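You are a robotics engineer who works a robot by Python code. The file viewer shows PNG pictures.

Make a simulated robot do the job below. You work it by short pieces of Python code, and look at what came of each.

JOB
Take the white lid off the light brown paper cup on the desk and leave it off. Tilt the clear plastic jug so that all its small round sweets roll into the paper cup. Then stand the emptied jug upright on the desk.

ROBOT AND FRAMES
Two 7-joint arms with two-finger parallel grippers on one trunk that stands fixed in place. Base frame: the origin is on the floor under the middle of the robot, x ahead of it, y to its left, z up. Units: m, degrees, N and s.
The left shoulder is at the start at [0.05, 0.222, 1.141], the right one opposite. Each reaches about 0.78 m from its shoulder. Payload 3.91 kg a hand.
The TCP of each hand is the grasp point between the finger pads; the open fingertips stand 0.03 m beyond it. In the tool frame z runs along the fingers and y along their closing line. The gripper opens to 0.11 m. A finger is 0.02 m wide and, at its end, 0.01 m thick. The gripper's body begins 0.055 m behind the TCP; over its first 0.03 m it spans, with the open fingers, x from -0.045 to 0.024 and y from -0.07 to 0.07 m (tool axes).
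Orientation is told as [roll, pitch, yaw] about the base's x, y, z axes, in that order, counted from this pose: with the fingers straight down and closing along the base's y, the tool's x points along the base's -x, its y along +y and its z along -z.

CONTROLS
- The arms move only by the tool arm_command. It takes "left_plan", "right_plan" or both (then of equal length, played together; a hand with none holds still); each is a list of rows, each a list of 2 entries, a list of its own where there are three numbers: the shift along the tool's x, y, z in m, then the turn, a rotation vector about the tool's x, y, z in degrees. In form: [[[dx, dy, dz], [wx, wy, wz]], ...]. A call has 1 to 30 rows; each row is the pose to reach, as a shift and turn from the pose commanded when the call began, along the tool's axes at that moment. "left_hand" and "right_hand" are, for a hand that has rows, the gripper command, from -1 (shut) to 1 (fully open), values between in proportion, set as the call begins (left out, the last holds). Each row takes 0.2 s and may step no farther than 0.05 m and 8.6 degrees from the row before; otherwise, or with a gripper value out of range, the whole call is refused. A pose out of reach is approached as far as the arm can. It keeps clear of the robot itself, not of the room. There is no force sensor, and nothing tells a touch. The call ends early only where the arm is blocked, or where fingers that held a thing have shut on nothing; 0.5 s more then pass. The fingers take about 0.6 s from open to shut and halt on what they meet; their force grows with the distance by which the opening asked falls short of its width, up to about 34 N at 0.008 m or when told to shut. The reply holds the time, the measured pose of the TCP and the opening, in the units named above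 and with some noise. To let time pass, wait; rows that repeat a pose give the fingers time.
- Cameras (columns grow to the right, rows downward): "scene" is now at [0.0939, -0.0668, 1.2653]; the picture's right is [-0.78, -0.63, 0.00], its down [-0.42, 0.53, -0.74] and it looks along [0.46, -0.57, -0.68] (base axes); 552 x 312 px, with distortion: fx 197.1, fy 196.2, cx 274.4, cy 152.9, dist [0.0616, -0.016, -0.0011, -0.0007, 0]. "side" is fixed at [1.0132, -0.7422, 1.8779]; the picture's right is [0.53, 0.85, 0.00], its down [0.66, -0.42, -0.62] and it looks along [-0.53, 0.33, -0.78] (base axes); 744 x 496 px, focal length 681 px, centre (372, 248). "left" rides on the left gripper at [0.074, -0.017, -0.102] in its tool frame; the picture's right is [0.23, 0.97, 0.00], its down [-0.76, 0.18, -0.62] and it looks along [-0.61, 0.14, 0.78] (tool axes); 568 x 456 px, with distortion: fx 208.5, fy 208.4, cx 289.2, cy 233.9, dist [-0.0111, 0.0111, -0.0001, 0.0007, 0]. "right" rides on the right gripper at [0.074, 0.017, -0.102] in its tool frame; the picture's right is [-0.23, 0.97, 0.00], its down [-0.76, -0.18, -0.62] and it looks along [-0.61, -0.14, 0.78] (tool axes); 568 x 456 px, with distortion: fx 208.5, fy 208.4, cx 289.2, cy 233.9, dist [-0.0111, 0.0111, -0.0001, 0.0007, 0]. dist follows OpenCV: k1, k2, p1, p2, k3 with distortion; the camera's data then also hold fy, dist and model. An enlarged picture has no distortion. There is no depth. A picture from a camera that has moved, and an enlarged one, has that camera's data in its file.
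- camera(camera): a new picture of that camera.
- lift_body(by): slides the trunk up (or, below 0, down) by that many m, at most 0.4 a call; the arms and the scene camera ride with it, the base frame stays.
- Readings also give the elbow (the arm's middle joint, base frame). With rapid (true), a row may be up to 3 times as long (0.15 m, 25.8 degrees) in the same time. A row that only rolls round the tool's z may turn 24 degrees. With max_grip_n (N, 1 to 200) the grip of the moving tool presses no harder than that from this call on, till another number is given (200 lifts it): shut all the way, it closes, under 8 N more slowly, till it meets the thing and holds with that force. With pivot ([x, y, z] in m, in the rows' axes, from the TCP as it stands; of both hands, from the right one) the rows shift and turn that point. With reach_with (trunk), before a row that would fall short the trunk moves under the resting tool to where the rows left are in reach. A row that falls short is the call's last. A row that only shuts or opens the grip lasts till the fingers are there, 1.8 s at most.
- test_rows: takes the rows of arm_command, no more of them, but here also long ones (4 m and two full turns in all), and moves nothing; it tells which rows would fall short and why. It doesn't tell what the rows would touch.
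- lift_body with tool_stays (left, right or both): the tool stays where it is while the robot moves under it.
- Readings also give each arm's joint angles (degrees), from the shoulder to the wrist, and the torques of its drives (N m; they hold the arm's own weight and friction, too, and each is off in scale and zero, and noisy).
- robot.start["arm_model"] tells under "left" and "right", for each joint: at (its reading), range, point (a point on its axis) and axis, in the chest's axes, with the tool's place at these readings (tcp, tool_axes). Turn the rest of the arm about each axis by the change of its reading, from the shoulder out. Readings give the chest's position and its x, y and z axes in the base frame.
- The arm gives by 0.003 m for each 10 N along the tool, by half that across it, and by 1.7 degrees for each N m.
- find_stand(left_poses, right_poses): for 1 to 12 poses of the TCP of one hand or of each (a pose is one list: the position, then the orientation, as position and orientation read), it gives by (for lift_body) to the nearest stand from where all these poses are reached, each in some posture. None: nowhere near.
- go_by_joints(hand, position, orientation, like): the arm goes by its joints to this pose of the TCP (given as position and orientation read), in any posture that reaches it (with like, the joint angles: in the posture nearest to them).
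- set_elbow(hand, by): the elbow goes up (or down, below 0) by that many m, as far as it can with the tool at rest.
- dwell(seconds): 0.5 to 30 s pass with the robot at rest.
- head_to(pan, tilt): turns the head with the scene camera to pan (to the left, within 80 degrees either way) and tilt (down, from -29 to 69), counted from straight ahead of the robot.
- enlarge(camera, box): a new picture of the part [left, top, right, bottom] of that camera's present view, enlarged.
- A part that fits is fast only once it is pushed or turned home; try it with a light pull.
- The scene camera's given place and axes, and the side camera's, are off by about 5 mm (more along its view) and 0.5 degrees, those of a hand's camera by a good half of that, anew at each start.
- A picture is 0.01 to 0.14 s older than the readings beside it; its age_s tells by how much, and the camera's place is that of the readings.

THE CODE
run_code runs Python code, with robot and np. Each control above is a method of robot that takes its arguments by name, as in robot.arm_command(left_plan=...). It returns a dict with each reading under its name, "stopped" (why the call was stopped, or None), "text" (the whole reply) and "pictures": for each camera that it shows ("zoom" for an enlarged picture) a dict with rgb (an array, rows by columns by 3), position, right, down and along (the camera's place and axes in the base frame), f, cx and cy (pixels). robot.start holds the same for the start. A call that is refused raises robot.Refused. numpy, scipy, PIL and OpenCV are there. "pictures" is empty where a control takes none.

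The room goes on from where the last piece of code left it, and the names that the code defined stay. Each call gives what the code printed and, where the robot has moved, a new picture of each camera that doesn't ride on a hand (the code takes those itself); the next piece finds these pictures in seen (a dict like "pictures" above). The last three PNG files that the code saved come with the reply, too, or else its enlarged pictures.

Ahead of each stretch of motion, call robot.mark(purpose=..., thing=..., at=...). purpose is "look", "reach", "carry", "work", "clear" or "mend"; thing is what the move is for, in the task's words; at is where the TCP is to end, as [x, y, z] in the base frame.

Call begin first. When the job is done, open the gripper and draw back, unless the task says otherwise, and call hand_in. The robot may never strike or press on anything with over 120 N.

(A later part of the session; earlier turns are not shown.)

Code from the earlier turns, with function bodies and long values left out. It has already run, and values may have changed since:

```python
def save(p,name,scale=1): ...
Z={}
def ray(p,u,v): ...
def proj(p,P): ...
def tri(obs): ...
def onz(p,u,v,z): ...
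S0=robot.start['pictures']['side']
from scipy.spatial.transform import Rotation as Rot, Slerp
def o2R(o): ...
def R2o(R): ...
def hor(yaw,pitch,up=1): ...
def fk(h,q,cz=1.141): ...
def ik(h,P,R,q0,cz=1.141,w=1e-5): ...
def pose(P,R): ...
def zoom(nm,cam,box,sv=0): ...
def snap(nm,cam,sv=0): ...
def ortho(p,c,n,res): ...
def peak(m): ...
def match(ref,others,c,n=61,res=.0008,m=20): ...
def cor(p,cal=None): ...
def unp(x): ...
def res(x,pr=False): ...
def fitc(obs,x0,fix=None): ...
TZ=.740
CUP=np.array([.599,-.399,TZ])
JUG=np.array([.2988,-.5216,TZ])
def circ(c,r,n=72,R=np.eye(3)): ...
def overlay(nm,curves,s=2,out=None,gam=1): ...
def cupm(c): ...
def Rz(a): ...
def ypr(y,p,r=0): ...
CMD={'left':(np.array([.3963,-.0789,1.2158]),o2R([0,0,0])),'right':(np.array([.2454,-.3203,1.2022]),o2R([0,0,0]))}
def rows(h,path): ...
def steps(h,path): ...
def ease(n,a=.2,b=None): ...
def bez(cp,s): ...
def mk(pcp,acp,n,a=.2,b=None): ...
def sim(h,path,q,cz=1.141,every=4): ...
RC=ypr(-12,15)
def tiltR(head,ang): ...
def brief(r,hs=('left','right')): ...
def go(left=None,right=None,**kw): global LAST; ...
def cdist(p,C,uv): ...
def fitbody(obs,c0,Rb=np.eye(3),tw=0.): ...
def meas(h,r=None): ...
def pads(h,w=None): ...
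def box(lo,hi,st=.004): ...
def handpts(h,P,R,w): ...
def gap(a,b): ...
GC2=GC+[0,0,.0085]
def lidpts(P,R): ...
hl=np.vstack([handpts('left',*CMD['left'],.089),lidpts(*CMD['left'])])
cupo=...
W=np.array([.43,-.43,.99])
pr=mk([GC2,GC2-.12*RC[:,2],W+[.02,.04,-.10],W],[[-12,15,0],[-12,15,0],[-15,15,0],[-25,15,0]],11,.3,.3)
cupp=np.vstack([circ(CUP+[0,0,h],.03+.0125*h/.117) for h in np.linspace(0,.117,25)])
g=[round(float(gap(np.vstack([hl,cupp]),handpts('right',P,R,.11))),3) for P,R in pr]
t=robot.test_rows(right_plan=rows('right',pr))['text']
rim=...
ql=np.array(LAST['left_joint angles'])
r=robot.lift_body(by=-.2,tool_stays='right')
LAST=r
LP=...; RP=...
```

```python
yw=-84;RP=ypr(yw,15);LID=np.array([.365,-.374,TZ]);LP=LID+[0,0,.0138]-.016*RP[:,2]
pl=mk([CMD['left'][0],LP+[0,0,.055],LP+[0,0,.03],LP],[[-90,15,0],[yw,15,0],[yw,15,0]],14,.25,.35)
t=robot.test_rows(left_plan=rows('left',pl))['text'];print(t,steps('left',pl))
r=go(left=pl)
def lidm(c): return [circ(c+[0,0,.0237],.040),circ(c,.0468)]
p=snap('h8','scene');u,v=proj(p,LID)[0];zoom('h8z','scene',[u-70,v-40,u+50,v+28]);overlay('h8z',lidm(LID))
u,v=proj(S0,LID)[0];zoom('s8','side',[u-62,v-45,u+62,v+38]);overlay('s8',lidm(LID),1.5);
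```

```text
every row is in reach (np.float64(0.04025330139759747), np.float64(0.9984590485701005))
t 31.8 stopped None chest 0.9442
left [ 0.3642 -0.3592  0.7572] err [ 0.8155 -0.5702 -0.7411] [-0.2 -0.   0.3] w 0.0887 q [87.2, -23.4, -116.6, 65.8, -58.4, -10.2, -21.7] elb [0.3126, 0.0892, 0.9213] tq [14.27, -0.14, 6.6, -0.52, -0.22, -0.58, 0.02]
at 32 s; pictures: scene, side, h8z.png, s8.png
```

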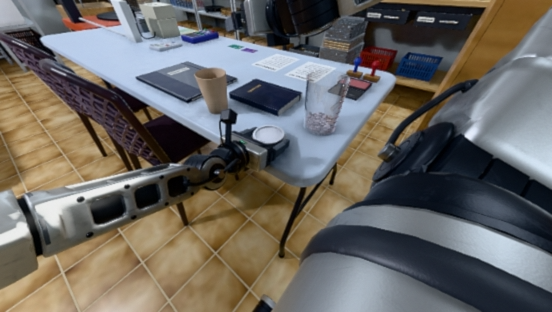

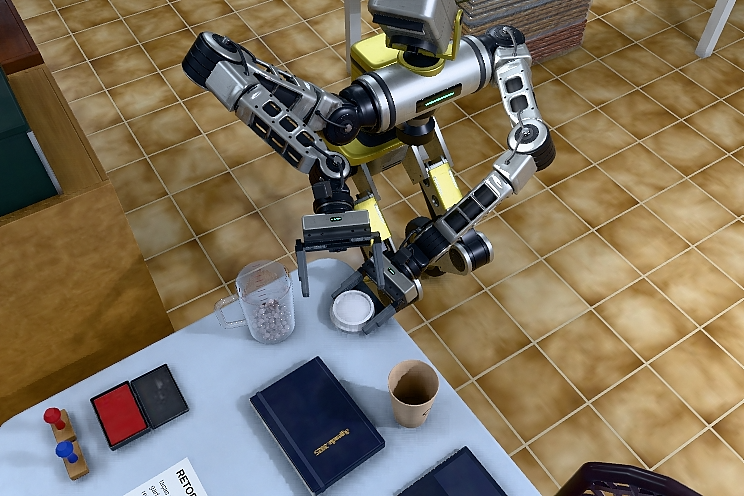

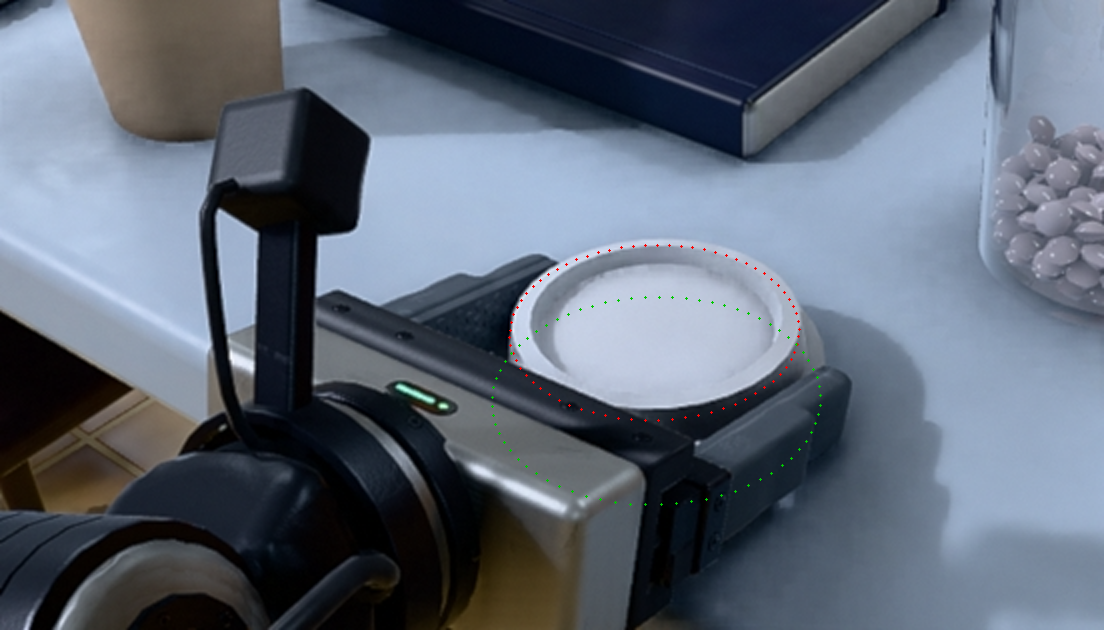

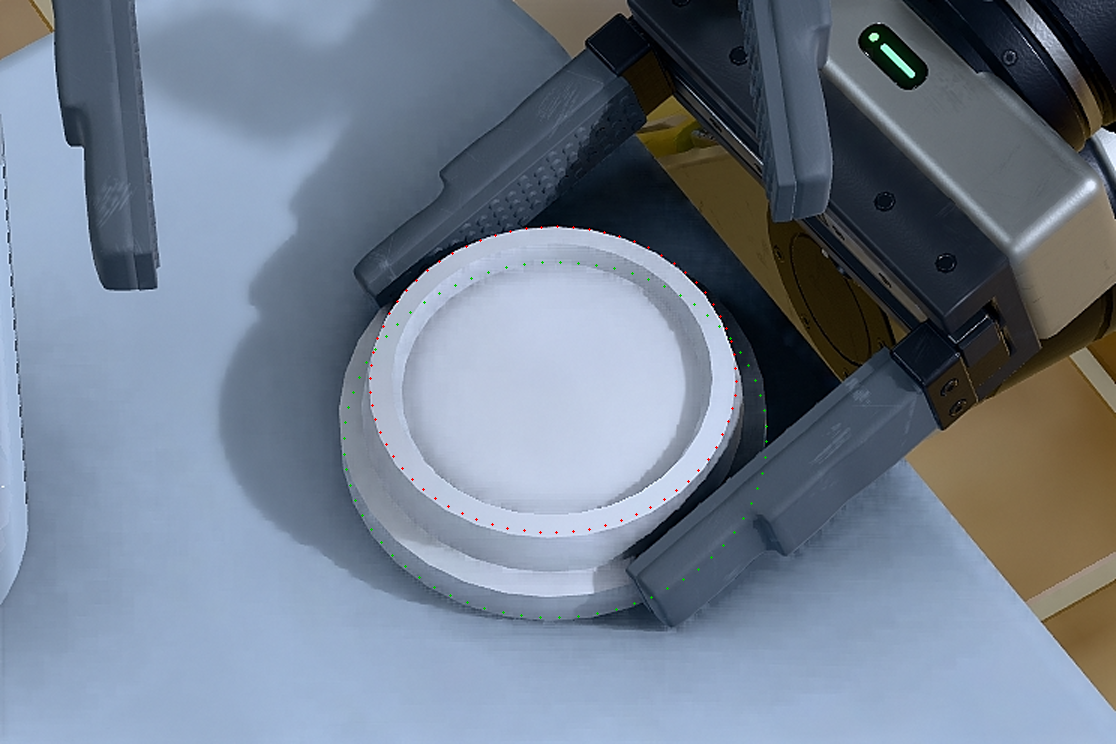

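```python
PK=np.array([.46,-.14,.81])
pl=mk([LP,LP-.11*RP[:,2]+[0,0,.01],PK+[-.05,-.05,0],PK],[[yw,15,0],[yw,15,0],[-75,15,0],[-65,15,0]],11,.3,.3)
t=robot.test_rows(left_plan=rows('left',pl))['text'];print(t,steps('left',pl))
lp=np.vstack([circ(LID+[0,0,z],.048) for z in(0,.01,.02)])
print([round(float(gap(lp,handpts('left',P,R,.11))),3) for P,R in pl])
if 'every row' in t:
    robot.mark(purpose='clear',thing='white lid',at=PK.tolist())
    r=go(left=[CMD['left']],left_hand=1)
    r=go(left=pl)
C=lambda k:cor(Z[k])
H1=tri([(C('sj'),215,268),(C('rj'),215/2,535/2),(C('hj2'),768/2,58/2)]);H2=tri([(C('sj'),245,353),(C('rj'),335/2,440/2)])
for H in (H1,H2):
    d=H[0]-JUG;print(H,np.degrees(np.arctan2(d[1],d[0])),np.hypot(*d[:2]),d[2])
def jugm(c,R=np.eye(3)): return [circ(c+R[:,2]*.140,.0514,R=R),circ(c,.046,R=R)]
p=snap('h9','scene');u,v=proj(p,JUG+[0,0,.07])[0];zoom('h9z','scene',[u-70,v-42,u+70,v+42]);overlay('h9z',jugm(JUG));
snap('l9','left',2);
```

```text
every row is in reach (np.float64(0.03597279051139209), np.float64(3.5100948503969156))
[0.008, 0.008, 0.016, 0.035, 0.056, 0.077, 0.096, 0.116, 0.131, 0.141, 0.144]
t 32.4 stopped None chest 0.9442
left [ 0.3643 -0.3592  0.7572] err [ 0.9155 -0.5702 -0.7411] [-0.2 -0.   0.3] w 0.1099 q [87.2, -23.4, -116.6, 65.8, -58.4, -10.2, -21.7] elb [0.3126, 0.0892, 0.9213] tq [14.26, -0.15, 6.39, -0.55, -0.15, -0.55, 0.06]
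t 35.1 stopped None chest 0.9409
left [ 0.4596 -0.1382  0.8109] err [-0.4  1.8  0.9] [-0.   0.1 -0.1] w 0.1099 q [110.2, 9.1, -128.9, 103.7, -36.6, -27.5, -30.7] elb [0.3313, 0.2537, 1.0298] tq [15.14, 1.52, 5.83, -0.6, -0.45, -0.58, -0.01]
(array([ 0.284 , -0.6087,  0.8572]), [0.0006, 0.001, 0.0004]) -99.64649867210471 0.08839529344777079 0.11724002835818903
(array([ 0.2854, -0.6083,  0.7901]), [0.0014, 0.0014]) -98.79803991013178 0.08768661542083553 0.05008151039355979
at 35 s; pictures: scene, side, h9z.png, l9.png
```

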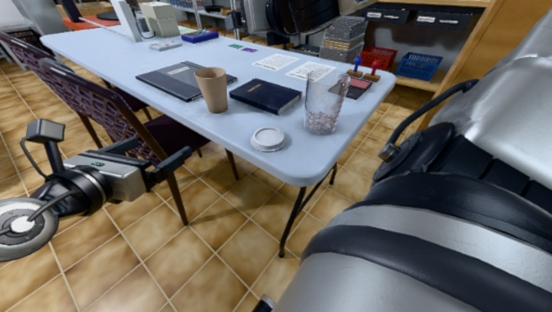

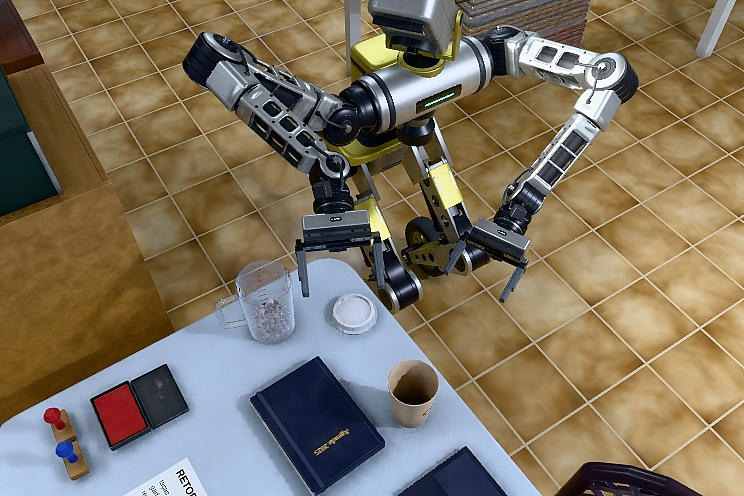

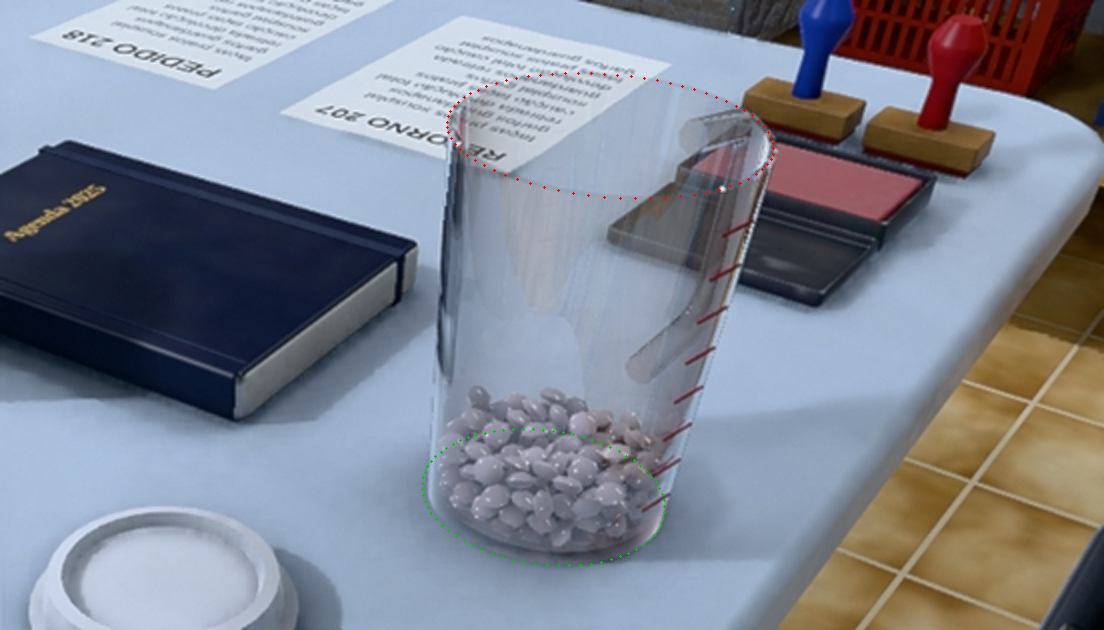

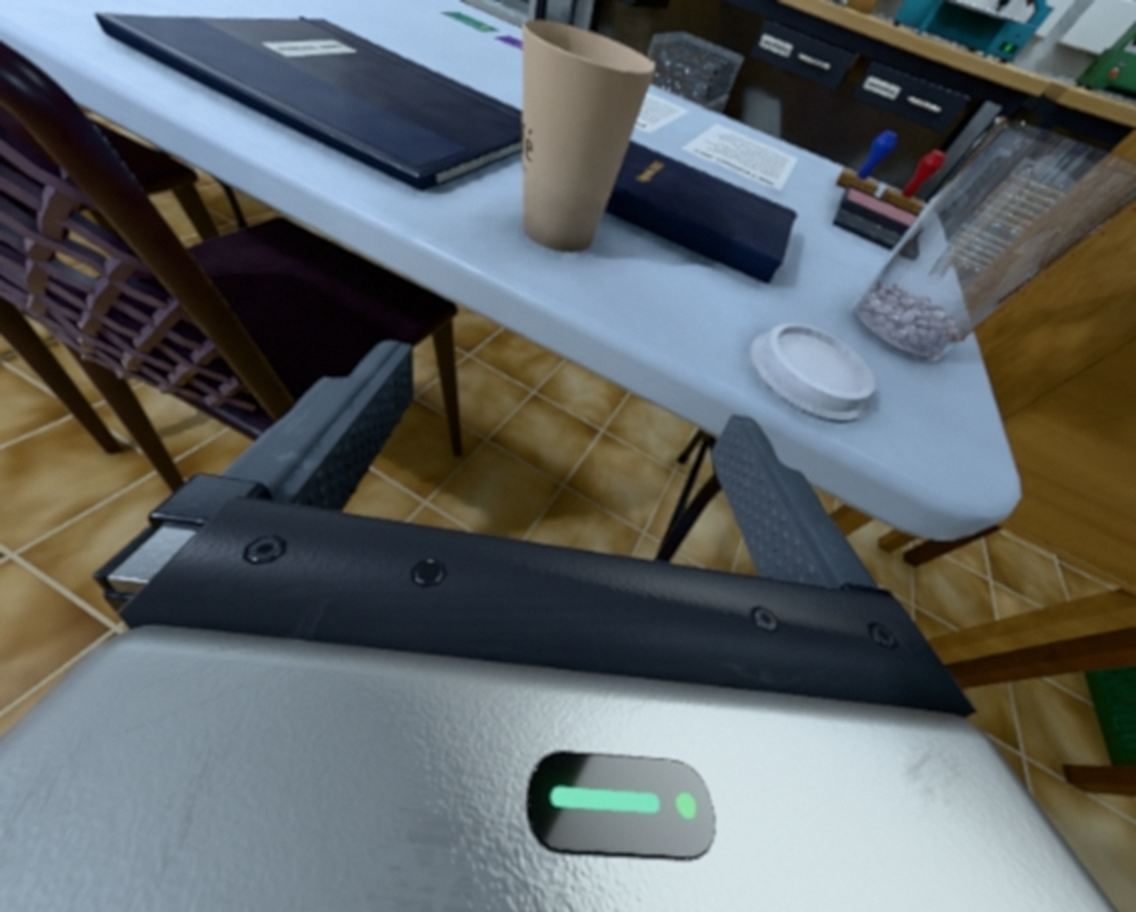

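```python
CUP=np.array([.599,-.3985,TZ]);RIMZ=.8545;RIMR=.0429
yj=-50;HJ=.062;AJ=.012
RJ=ypr(yj,15);GJ=JUG+[0,0,HJ]-AJ*RJ[:,2];preJ=GJ-.085*RJ[:,2]
print(GJ,preJ)
def jugpts(c,R=np.eye(3),hd=-99.3):
    o=[circ([0,0,h],.046+.0054*h/.14) for h in np.linspace(0,.14,29)]
    d=np.array([np.cos(np.radians(hd)),np.sin(np.radians(hd)),0])
    o+=[np.array([d*r+[0,0,z] for r in np.linspace(.05,.094,12) for z in(.044,.056,.111,.123)]),np.array([d*.094+[0,0,z] for z in np.linspace(.05,.12,15)])]
    return c+np.vstack(o)@R.T
pa=mk([W,[.31,-.39,.97],preJ-.03*RJ[:,2]+[0,0,.03],preJ],[[-25,15,0],[yj,15,0],[yj,15,0]],14,.25,.3)
lp=np.vstack([circ(LID+[0,0,z],r_) for z in(0,.012,.024) for r_ in(.048,.03,.01)])
pb=mk([preJ,GJ],[[yj,15,0]]*2,7,.25,.4)
print([round(float(gap(np.vstack([jugpts(JUG),lp]),handpts('right',P,R,.11))),3) for P,R in pa+pb])
def pourpose(yaw,ang,s,dz):
    hd=yaw+90;d=np.array([np.cos(np.radians(hd)),np.sin(np.radians(hd)),0]);T=tiltR(hd,ang);R=ypr(yaw,15)
    lip=np.array([CUP[0],CUP[1],RIMZ+dz])+s*d
    off=AJ*R[:,2]+[0,0,.14-HJ]+.0514*d
    return lip-T@off,T@R
q0=np.array(LAST['right_joint angles'])
for cz in [1.141,1.2]:
    q=q0.copy()
    for c in np.linspace(.941,cz,10): q,e=ik('right',*CMD['right'],q,c,1e-4)
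    print('cz',cz,np.round(q));qg=sim('right',pa+pb,q,cz,every=5)
    for yaw in [-10,0,8]:
        print(' yaw',yaw)
        P1,R1=pourpose(yaw,50,-.03,.04)
        pc=[(bez([GJ,GJ+[0,0,.09],P1+[-.1,0,0],P1],s),tiltR(yj+(yaw-yj)*s+90,50*s**3)@ypr(yj+(yaw-yj)*s,15)) for s in ease(16)]
        q=sim('right',pc,qg,cz,every=8)
        q=sim('right',[pourpose(yaw,a,-.015,.01) for a in range(60,141,10)],q,cz,every=3)
```

```text
[ 0.2913 -0.5127  0.8051] [ 0.2386 -0.4498  0.8271]
[0.103, 0.099, 0.087, 0.068, 0.052, 0.034, 0.017, 0.02, 0.027, 0.035, 0.037, 0.036, 0.035, 0.034, 0.031, 0.021, 0.012, 0.008, 0.007, 0.007, 0.007]
cz 1.141 [ -3.  99. -26. 133. -10. -66. -67.]
0 [ -3.  99. -27. 134. -10. -67. -66.] 0.0 [ 0.07   -0.5179  1.1755]
5 [ -15.   87.  -40.  143.  -30. -100.  -60.] 0.0132 [ 0.0567 -0.5185  1.1072]
10 [ -24.   79.  -48.  133.  -39. -104.  -47.] 0.0 [ 0.0328 -0.5115  1.0704]
15 [-23.  78. -47. 126. -37. -98. -45.] 0.0 [ 0.0341 -0.511   1.0677]
20 [-19.  79. -44. 116. -32. -86. -44.] 0.0 [ 0.0412 -0.5117  1.0697]
 yaw -10
0 [-19.  80. -44. 116. -32. -86. -44.] 0.0 [ 0.0424 -0.5129  1.0742]
8 [-11.  89. -33. 113. -29. -58. -62.] 0.0001 [ 0.063  -0.5196  1.1206]
15 [  25.   64.  -44.   83.  -33.  -33. -122.] 0.0 [ 0.1233 -0.4826  1.0152]
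0 [  25.   60.  -47.   81.  -39.  -38. -128.] 0.0 [ 0.1312 -0.4732  1.0018]
3 [  30.   62.  -52.   86.  -42.  -47. -155.] 0.0001 [ 0.1385 -0.4776  1.0147]
6 [  58.   64.  -89.   89.  -42.  -62. -171.] 0.0009 [ 0.1755 -0.4811  1.0622]
8 [  94.   51. -144.   90.  -31.  -78. -171.] 0.0003 [ 0.2464 -0.4468  1.1386]
 yaw 0
0 [-19.  80. -44. 116. -32. -86. -43.] 0.0 [ 0.0424 -0.5129  1.0745]
8 [-12.  90. -32. 109. -35. -50. -58.] 0.0001 [ 0.0639 -0.5198  1.1254]
15 [  26.   62.  -42.   74.  -49.  -17. -110.] 0.0 [ 0.131  -0.4785  1.0115]
0 [  26.   59.  -44.   74.  -54.  -22. -116.] 0.0 [ 0.1348 -0.4712  1.0003]
3 [  30.   63.  -50.   81.  -54.  -33. -143.] 0.0001 [ 0.1365 -0.4795  1.0172]
6 [  33.   63.  -55.   86.  -59.  -41. -169.] 0.0001 [ 0.142  -0.4796  1.0215]
8 [  79.   62. -119.   87.  -52.  -62. -171.] 0.0013 [ 0.1991 -0.4775  1.1008]
 yaw 8
0 [-19.  80. -44. 116. -32. -86. -43.] 0.0 [ 0.0424 -0.513   1.0748]
8 [-12.  90. -32. 106. -40. -44. -55.] 0.0001 [ 0.0641 -0.5198  1.1254]
15 [  21.   49.  -15.   65.  -67.    7. -114.] 0.0002 [ 0.1393 -0.4434  0.9619]
0 [  18.   42.   -8.   66.  -72.    6. -127.] 0.0004 [ 0.1365 -0.4212  0.9362]
3 [  15.   44.   -9.   74.  -84.   -3. -141.] 0.0001 [ 0.1262 -0.4281  0.939 ]
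6 [  14.   46.  -12.   81.  -94.  -11. -159.] 0.0001 [ 0.1193 -0.4317  0.9403]
8 [  13.   46.  -15.   84. -103.  -15. -169.] 0.0 [ 0.1173 -0.4324  0.9403]
cz 1.2 [ -6.  86. -29. 127. -21. -65. -70.]
0 [ -6.  86. -30. 128. -21. -66. -69.] 0.0 [ 0.0638 -0.5183  1.166 ]
5 [-20.  78. -40. 136. -37. -96. -61.] 0.0 [ 0.0389 -0.5101  1.1227]
10 [-26.  67. -46. 120. -45. -97. -49.] 0.0 [ 0.0076 -0.4914  1.0787]
15 [-23.  67. -45. 114. -44. -92. -47.] 0.0 [ 0.0111 -0.4897  1.0737]
20 [-18.  67. -43. 103. -40. -81. -45.] 0.0 [ 0.0236 -0.49    1.0712]
 yaw -10
0 [-18.  67. -43. 104. -40. -81. -45.] 0.0 [ 0.024  -0.4918  1.075 ]
8 [ -6.  77. -39. 103. -38. -55. -63.] 0.0001 [ 0.0564 -0.5091  1.1186]
15 [  26.   57.  -50.   72.  -48.  -33. -107.] 0.0 [ 0.1365 -0.4649  1.0496]
0 [  27.   54.  -52.   70.  -52.  -37. -114.] 0.0 [ 0.1452 -0.4532  1.037 ]
3 [  30.   56.  -57.   76.  -52.  -48. -144.] 0.0001 [ 0.1497 -0.4596  1.0494]
6 [  34.   55.  -62.   79.  -57.  -55. -171.] 0.0001 [ 0.1605 -0.4569  1.0527]
8 [  75.   51. -127.   79.  -39.  -77. -171.] 0.0006 [ 0.2412 -0.4422  1.1365]
 yaw 0
0 [-18.  67. -43. 104. -40. -81. -45.] 0.0 [ 0.024  -0.492   1.0753]
8 [ -6.  78. -39. 100. -43. -48. -59.] 0.0001 [ 0.0576 -0.5101  1.1223]
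15 [ 28.  56. -48.  62. -77. -19. -83.] 0.0001 [ 0.1469 -0.4594  1.0472]
0 [ 28.  53. -49.  61. -77. -24. -94.] 0.0001 [ 0.1512 -0.4494  1.0352]
3 [  28.   55.  -51.   70.  -69.  -34. -130.] 0.0001 [ 0.1467 -0.4585  1.0456]
6 [  29.   56.  -54.   75.  -72.  -42. -159.] 0.0001 [ 0.149  -0.4592  1.0483]
8 [  48.   58.  -84.   77.  -67.  -55. -171.] 0.0016 [ 0.1803 -0.4642  1.0839]
 yaw 8
0 [-18.  68. -43. 104. -40. -80. -45.] 0.0 [ 0.024  -0.4921  1.0755]
8 [ -5.  78. -39.  97. -49. -42. -55.] 0.0001 [ 0.0588 -0.5102  1.1226]
15 [  39.   55.  -64.   52. -111.  -20.  -42.] 0.0001 [ 0.1735 -0.457   1.0636]
0 [  35.   52.  -57.   52. -107.  -23.  -60.] 0.0003 [ 0.1708 -0.4466  1.045 ]
3 [  27.   53.  -44.   63.  -97.  -24. -107.] 0.0002 [ 0.1497 -0.451   1.0366]
6 [  23.   52.  -40.   71.  -97.  -30. -141.] 0.0001 [ 0.1398 -0.4498  1.0293]
8 [  22.   51.  -40.   73. -102.  -33. -159.] 0.0001 [ 0.1378 -0.4463  1.0237]
at 35 s; pictures: none, as the robot has not moved
```

```python
robot.mark(purpose='reach',thing='clear plastic jug',at=GJ.tolist())
r=robot.lift_body(by=.26,tool_stays='right');LAST=r
CMD['left']=(CMD['left'][0]+[0,0,.26],CMD['left'][1]);brief(r)
pa=mk([W,[.30,-.38,.99],preJ-.035*RJ[:,2]+[0,0,.04],preJ],[[-25,15,0],[-40,15,0],[yj,15,0],[yj,15,0]],13,.25,.3)
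g=[round(float(gap(np.vstack([jugpts(JUG),lp]),handpts('right',P,R,.11))),3) for P,R in pa];print(g,steps('right',pa))
t=robot.test_rows(right_plan=rows('right',pa+pb))['text'];print(t)
if 'every row' in t and min(g)>.02 and not r['stopped']:
    r=go(right=pa)
    snap('r10','right');overlay('r10',jugm(JUG)+[pads('right')])
    zoom('s10','side',[196,220,376,360]);overlay('s10',jugm(JUG)+[pads('right')],1.5)
```

```text
t 39.5 stopped None chest 1.201
left [ 0.46   -0.1395  1.0704] err [0.  0.5 0.4] [-0.2 -0.  -0.1] w 0.1099 q [110.5, 8.7, -129.4, 103.6, -37.1, -27.9, -29.7] elb [0.3313, 0.2502, 1.2937] tq [16.67, 1.11, 6.38, -1.05, -0.26, -0.51, 0.07]
right [ 0.4303 -0.4301  0.9881] err [ 0.3 -0.1 -1.9] [0.1 0.  0.3] w 0.1101 q [-8.6, 84.7, -26.4, 126.4, -21.1, -64.1, -70.2] elb [0.0617, -0.5218, 1.1657] tq [4.32, 9.49, 4.49, 2.11, -0.64, -0.32, 0.07]
[0.104, 0.102, 0.089, 0.074, 0.057, 0.038, 0.027, 0.03, 0.036, 0.038, 0.037, 0.035, 0.034] (np.float64(0.03709316004609158), np.float64(4.069113989653101))
every row is in reach
t 42.6 stopped None chest 1.201
right [ 0.2388 -0.45    0.8254] err [ 0.2259 -0.1744 -1.7054] [-0.1 -0.2 -0.1] w 0.1101 q [-26.1, 64.5, -43.7, 115.6, -46.3, -93.9, -48.1] elb [0.0001, -0.4859, 1.07] tq [0.89, 6.98, 1.75, 3.33, -0.55, -0.69, -0.02]
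at 43 s; pictures: scene, side, r10.png, s10.png
```

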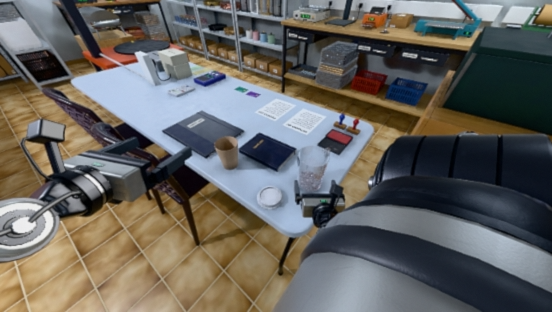

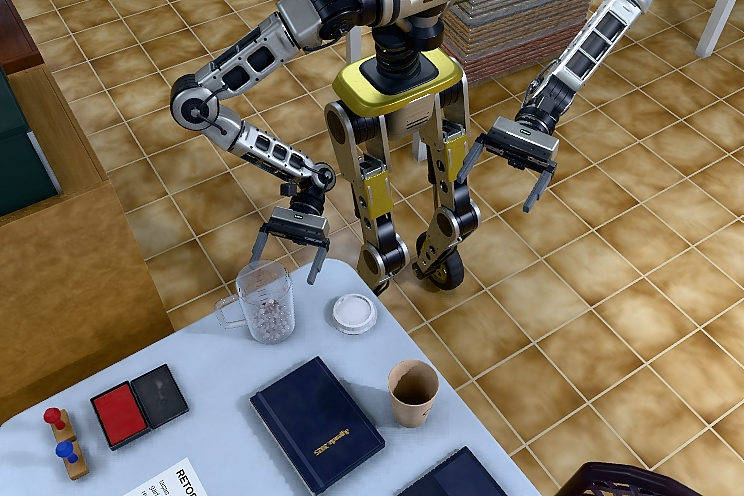

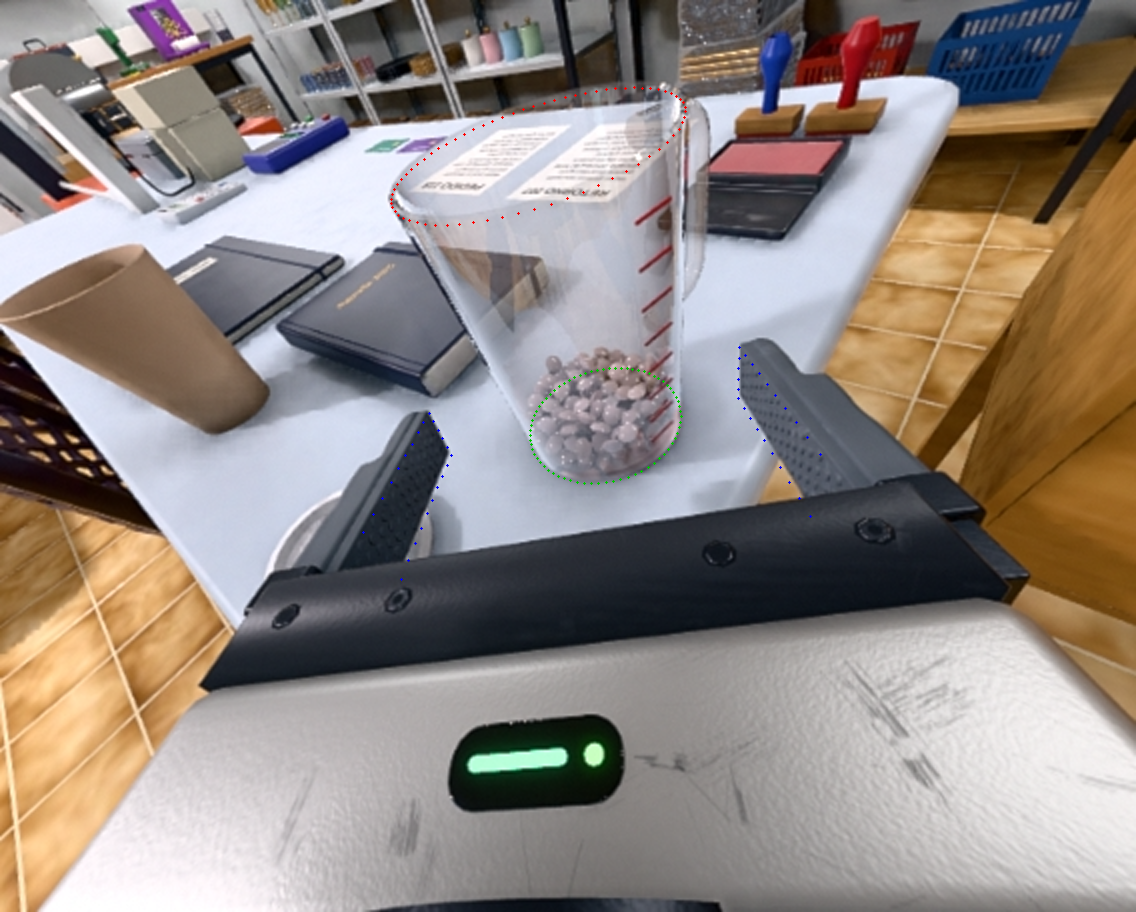

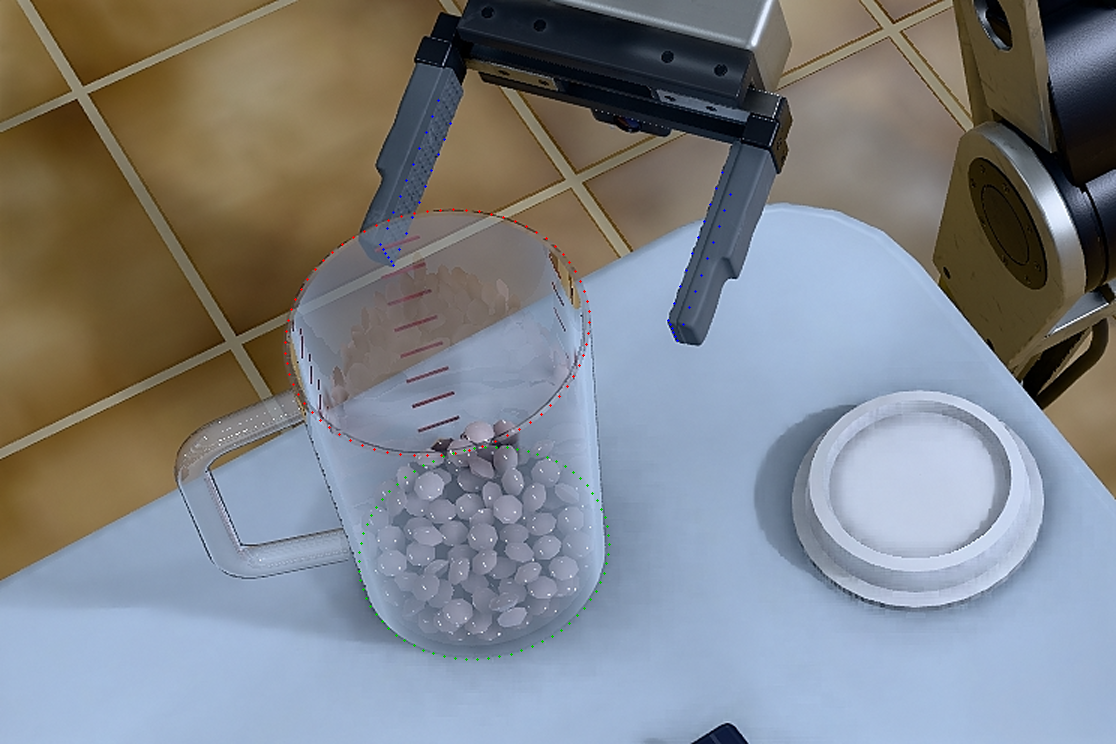

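```python
r=go(right=pb)
zoom('s11a','side',[196,220,376,360]);overlay('s11a',jugm(JUG)+[pads('right')],1.5)
if not r['stopped']:
    r=go(right=[CMD['right']],right_hand=-1,max_grip_n=22)
MG=meas('right')
snap('r11','right');overlay('r11',jugm(JUG))
zoom('s11','side',[196,220,376,360]);overlay('s11',jugm(JUG),1.5);
```

```text
t 44.4 stopped None chest 1.201
right [ 0.2929 -0.5132  0.8047] err [ 1.5506 -0.4793 -0.4058] [-0.1 -0.2 -0.1] w 0.1101 q [-19.2, 65.1, -40.4, 102.0, -41.0, -79.7, -45.9] elb [0.0168, -0.4874, 1.0704] tq [2.32, 8.33, 2.63, 2.0, -0.57, -0.54, 0.01]
t 45.5 stopped None chest 1.201
right [ 0.2931 -0.5133  0.8047] err [ 1.7506 -0.5793 -0.4058] [-0.1 -0.3 -0.1] w 0.0962 q [-19.2, 65.1, -40.4, 102.0, -41.0, -79.6, -45.9] elb [0.0168, -0.4874, 1.0704] tq [2.27, 8.52, 2.59, 1.99, -0.6, -0.63, 0.02]
at 46 s; pictures: scene, side, s11a.png, r11.png, s11.png
```

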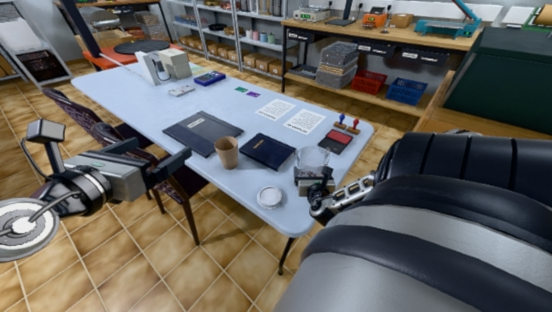

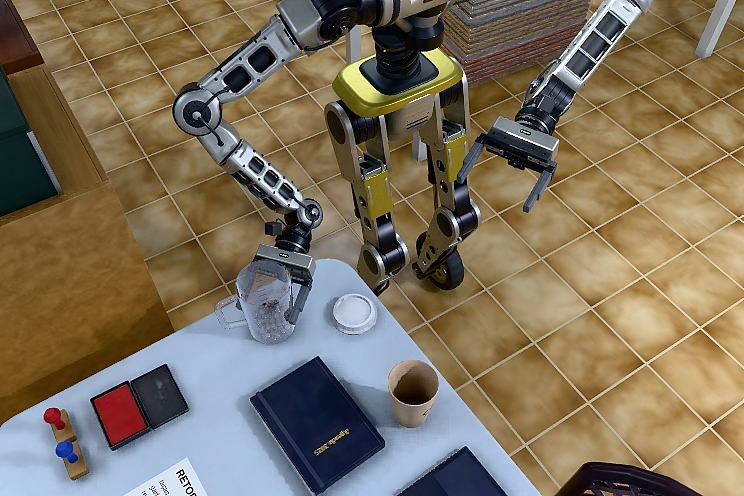

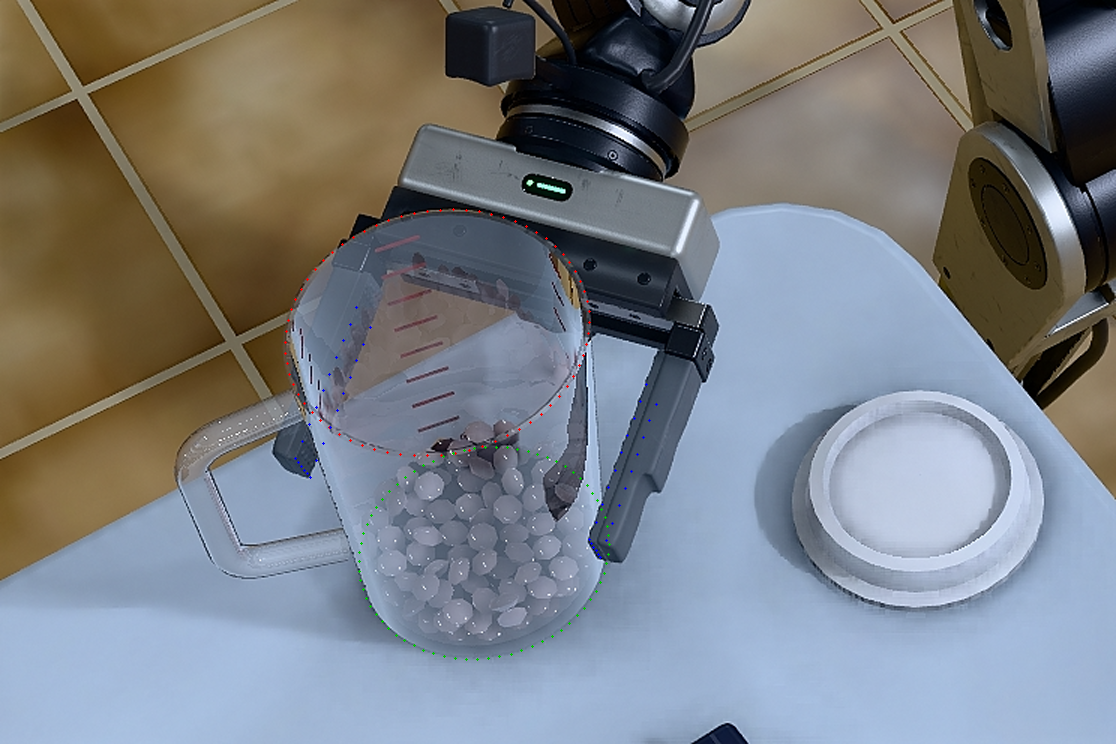

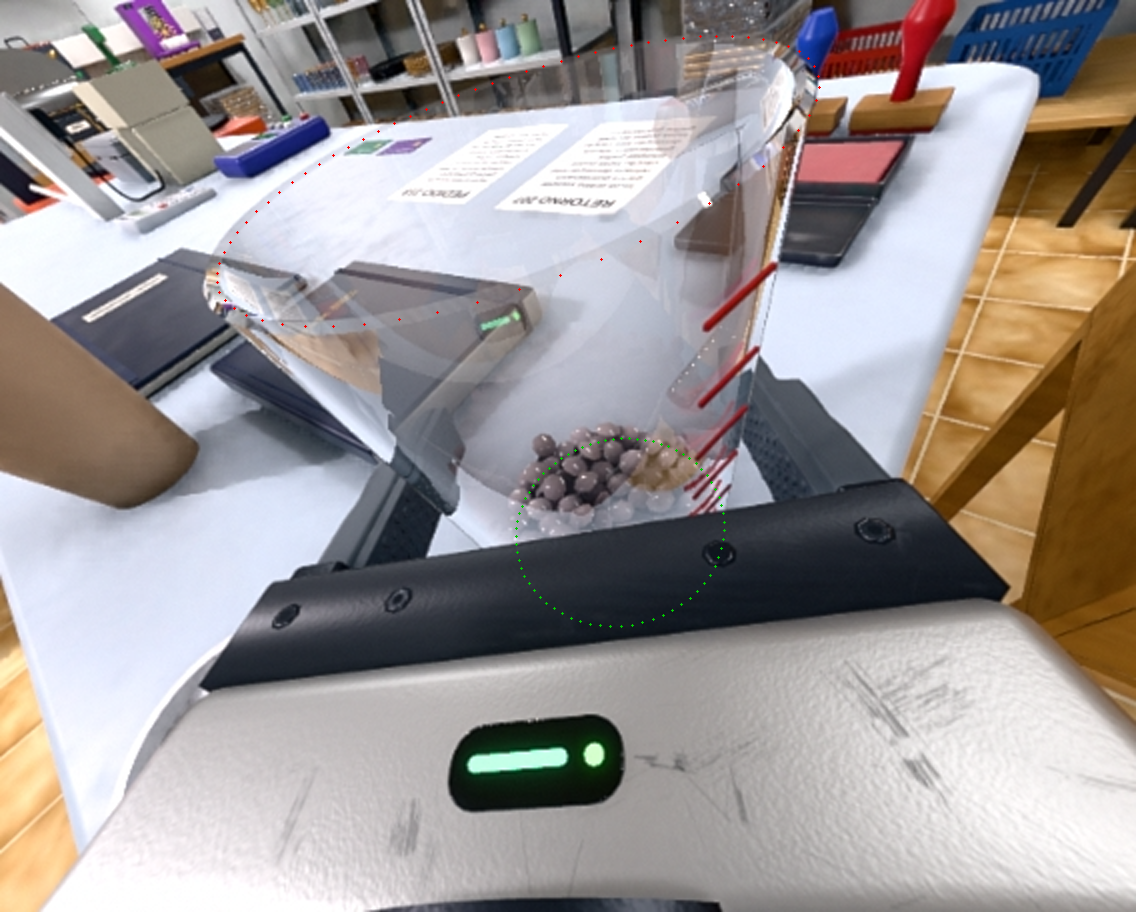

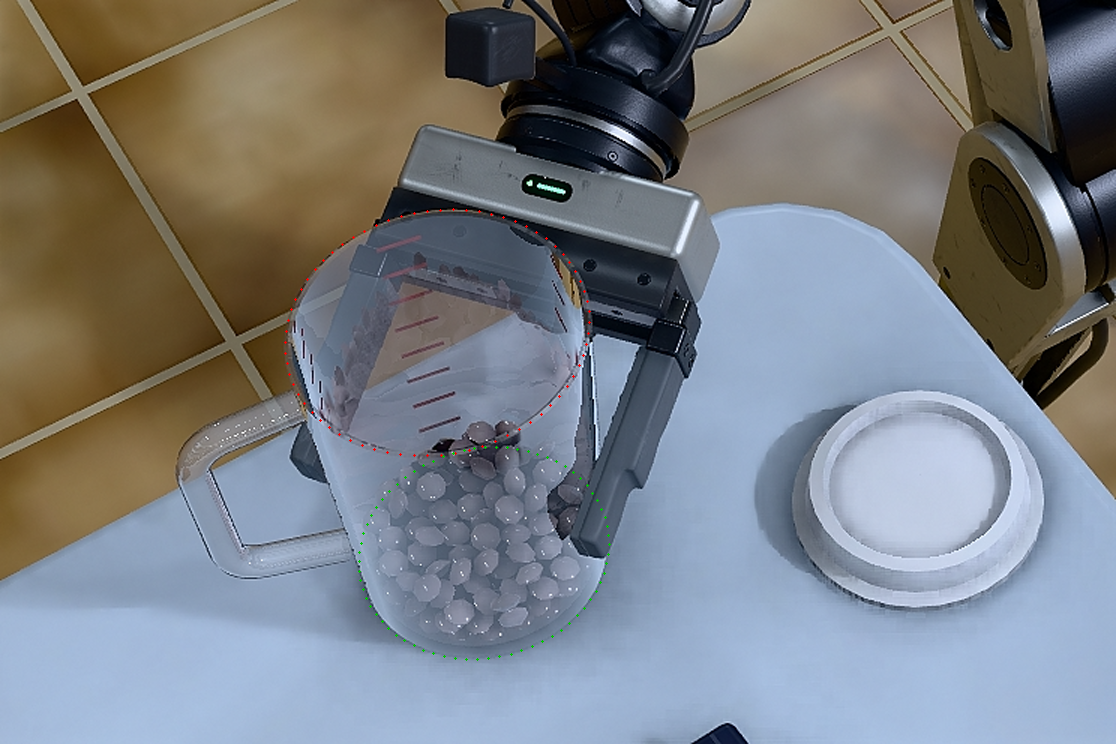

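```python
def dirv(a): return np.array([np.cos(np.radians(a)),np.sin(np.radians(a)),0])
# jug frame: origin base centre, x = pouring direction, z = axis
RJb=Rz(yj+90)
JT=(MG[1].T@(JUG+[.0003,.0003,0]-MG[0]),MG[1].T@RJb)
HD=-99.3-(yj+90)
def jug_of(P,R): return P+R@JT[0],R@JT[1]
def tool_of(c,Rb):
    R=Rb@JT[1].T;return c-R@JT[0],R
LIPJ=np.array([.0511,0,.140])
def Ry(a): return Rot.from_rotvec([0,np.radians(a),0]).as_matrix()
def pourpose(hd,ang,s,dz,lat=0):
    Rb=Rz(hd)@Ry(ang);lip=np.array([CUP[0],CUP[1],RIMZ+dz])+s*dirv(hd)+lat*dirv(hd+90)
    return tool_of(lip-Rb@LIPJ,Rb)
hd=94
cupp=np.vstack([circ(CUP+[0,0,h],.03+.013*h/.1145,145) for h in np.linspace(0,.1145,25)])
book=box([.42,-.635,.75],[.64,-.47,.765],.006)
def allpts(P,R):
    c,Rb=jug_of(P,R);return np.vstack([jugpts(c,Rb,HD),handpts('right',P,R,.096)])
P1,R1=pourpose(hd,55,-.028,.028)
c1,_=jug_of(P1,R1);print(P1,c1)
pc=[]
P0,Rc0=CMD['right']
dR=Rot.from_matrix(tool_of(JUG,RJb)[1].T@Rc0).as_rotvec()
for s in ease(24,.25,.35):
    Rb=Rz(yj+90+(hd-yj-90)*min(1,1-(1-s)**1.5))@Ry(55*s**3)
    R=tool_of(JUG,Rb)[1]@Rot.from_rotvec(dR*(1-s)).as_matrix()
    pc.append((bez([GJ,GJ+[0,0,.11],P1+[-.06,-.055,.015],P1],s),R))
print(steps('right',pc))
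print([round(float(gap(np.vstack([cupp,book,lp]),allpts(P,R))),3) for P,R in pc])
print([round(float(allpts(P,R)[:,2].min()),3) for P,R in pc])
def sched(a): return np.interp(a,[55,70,85,105,135],[-.028,-.019,-.015,-.015,-.014]),np.interp(a,[55,70,85,105,135],[.028,.016,.008,.001,-.002])
pp=[pourpose(hd,a,*sched(a)) for a in range(60,136,5)]
print([round(float(gap(np.vstack([cupp,book]),allpts(P,R))),4) for P,R in pp])
sim('right',pc+pp,np.array(LAST['right_joint angles']),1.201,every=4)
print(robot.test_rows(right_plan=rows('right',pc[1::2]+pp))['text'])
```

```text
[ 0.5973 -0.5176  0.8807] [ 0.611  -0.5701  0.8441]
(np.float64(0.025089515921568304), np.float64(5.943301560524813))
[0.047, 0.051, 0.058, 0.066, 0.065, 0.059, 0.051, 0.047, 0.048, 0.052, 0.055, 0.055, 0.055, 0.053, 0.05, 0.047, 0.044, 0.04, 0.037, 0.029, 0.023, 0.019, 0.016, 0.015]
[0.742, 0.746, 0.754, 0.764, 0.775, 0.787, 0.798, 0.806, 0.813, 0.817, 0.82, 0.82, 0.82, 0.818, 0.815, 0.812, 0.809, 0.807, 0.806, 0.806, 0.806, 0.806, 0.806, 0.806]
[0.0127, 0.0103, 0.008, 0.0075, 0.007, 0.0066, 0.0074, 0.008, 0.0085, 0.0091, 0.0109, 0.0127, 0.0131, 0.0125, 0.0118, 0.0107]
0 [-20.  66. -40. 103. -41. -80. -46.] 0.0 [ 0.0193 -0.4891  1.0714]
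4 [-24.  77. -40. 109. -43. -76. -41.] 0.0 [ 0.0315 -0.509   1.121 ]
8 [-21.  87. -38. 106. -49. -59. -37.] 0.0 [ 0.0544 -0.5188  1.1691]
12 [ -5.  77. -34.  89. -62. -30. -46.] 0.0001 [ 0.0596 -0.5101  1.1232]
16 [ 19.  62. -41.  68. -91. -14. -49.] 0.0002 [ 0.1137 -0.4789  1.0629]
20 [  28.   54.  -46.   57. -104.  -16.  -58.] 0.0 [ 0.1513 -0.4544  1.0435]
24 [  27.   51.  -41.   57. -103.  -17.  -73.] 0.0002 [ 0.1531 -0.4455  1.0321]
28 [  21.   48.  -31.   62.  -98.  -18. -105.] 0.0001 [ 0.1417 -0.4364  1.0147]
32 [  19.   46.  -27.   67.  -98.  -22. -128.] 0.0001 [ 0.1353 -0.4305  1.0052]
36 [  17.   45.  -26.   70. -102.  -25. -147.] 0.0 [ 0.1313 -0.4251  0.998 ]
39 [  16.   43.  -26.   72. -106.  -28. -159.] 0.0 [ 0.1301 -0.4206  0.9931]
every row is in reach
at 46 s; pictures: scene, side
```

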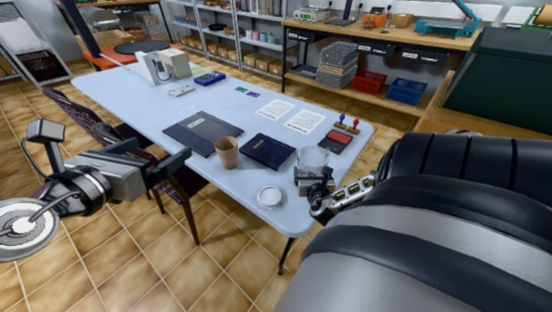

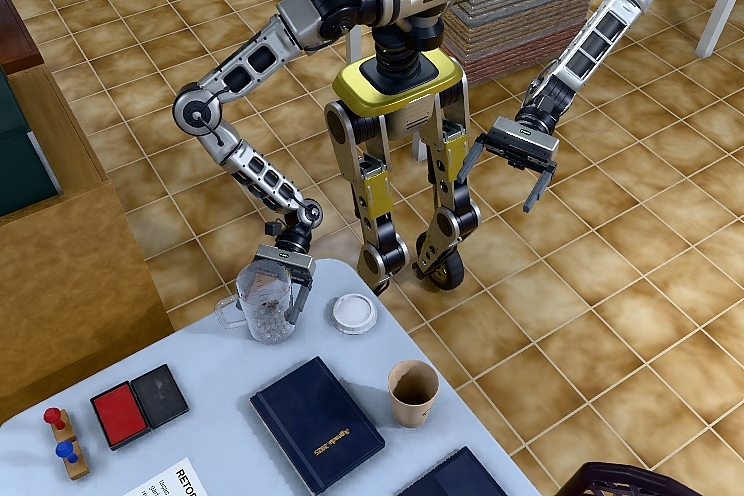

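```python
hd=91
P1,R1=pourpose(hd,48,-.035,.038)
pc=[]
for s in ease(23,.25,.35):
    Rb=Rz(yj+90+(hd-yj-90)*(1-max(0,1-s)**1.3))@Ry(48*s**3)
    R=tool_of(JUG,Rb)[1]@Rot.from_rotvec(dR*(1-s)).as_matrix()
    pc.append((bez([GJ,GJ+[0,0,.11],P1+[-.06,-.05,.015],P1],s),R))
g=[round(float(gap(np.vstack([cupp,book,lp]),allpts(P,R))),3) for P,R in pc];print(g,steps('right',pc))
pp=[pourpose(hd,a,*sched(a)) for a in range(55,136,5)]
t=robot.test_rows(right_plan=rows('right',pc[::2]+pp))['text'];print(t)
def look(tag,extra=True):
    c,Rb=jug_of(*meas('right'));cv=(jugm(c,Rb)+[circ([CUP[0],CUP[1],RIMZ],RIMR)]) if extra else []
    ctr=np.array([CUP[0],CUP[1]-.05,.87])
    u,v=proj(S0,ctr)[0];zoom('s'+tag,'side',[u-105,v-70,u+105,v+70]);overlay('s'+tag,cv,1.5)
    p=snap('lf'+tag,'left');u,v=proj(p,ctr)[0];zoom('l'+tag,'left',[u-70,v-56,u+70,v+56]);overlay('l'+tag,cv)
    snap('r'+tag,'right');overlay('r'+tag,cv)
if 'every row' in t and min(g)>.02:
    robot.mark(purpose='carry',thing='clear plastic jug',at=P1.tolist())
    r=go(right=pc);look('12')
```

```text
[0.047, 0.052, 0.059, 0.066, 0.065, 0.057, 0.05, 0.047, 0.05, 0.053, 0.055, 0.055, 0.054, 0.051, 0.048, 0.045, 0.042, 0.04, 0.037, 0.032, 0.028, 0.025, 0.024] (np.float64(0.025635243105283208), np.float64(5.636411552739051))
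every row is in reach
t 50.5 stopped None chest 1.201
right [ 0.5921 -0.5253  0.8788] err [ 0.9057 -1.8587 -0.8834] [ 0.2 -0.1 -0.1] w 0.0962 q [26.9, 51.9, -41.4, 57.0, -96.9, -14.9, -65.8] elb [0.1521, -0.4469, 1.0347] tq [10.62, 9.22, 4.57, 2.32, -0.06, -1.33, -0.01]
at 51 s; pictures: scene, side, s12.png, l12.png, r12.png
```

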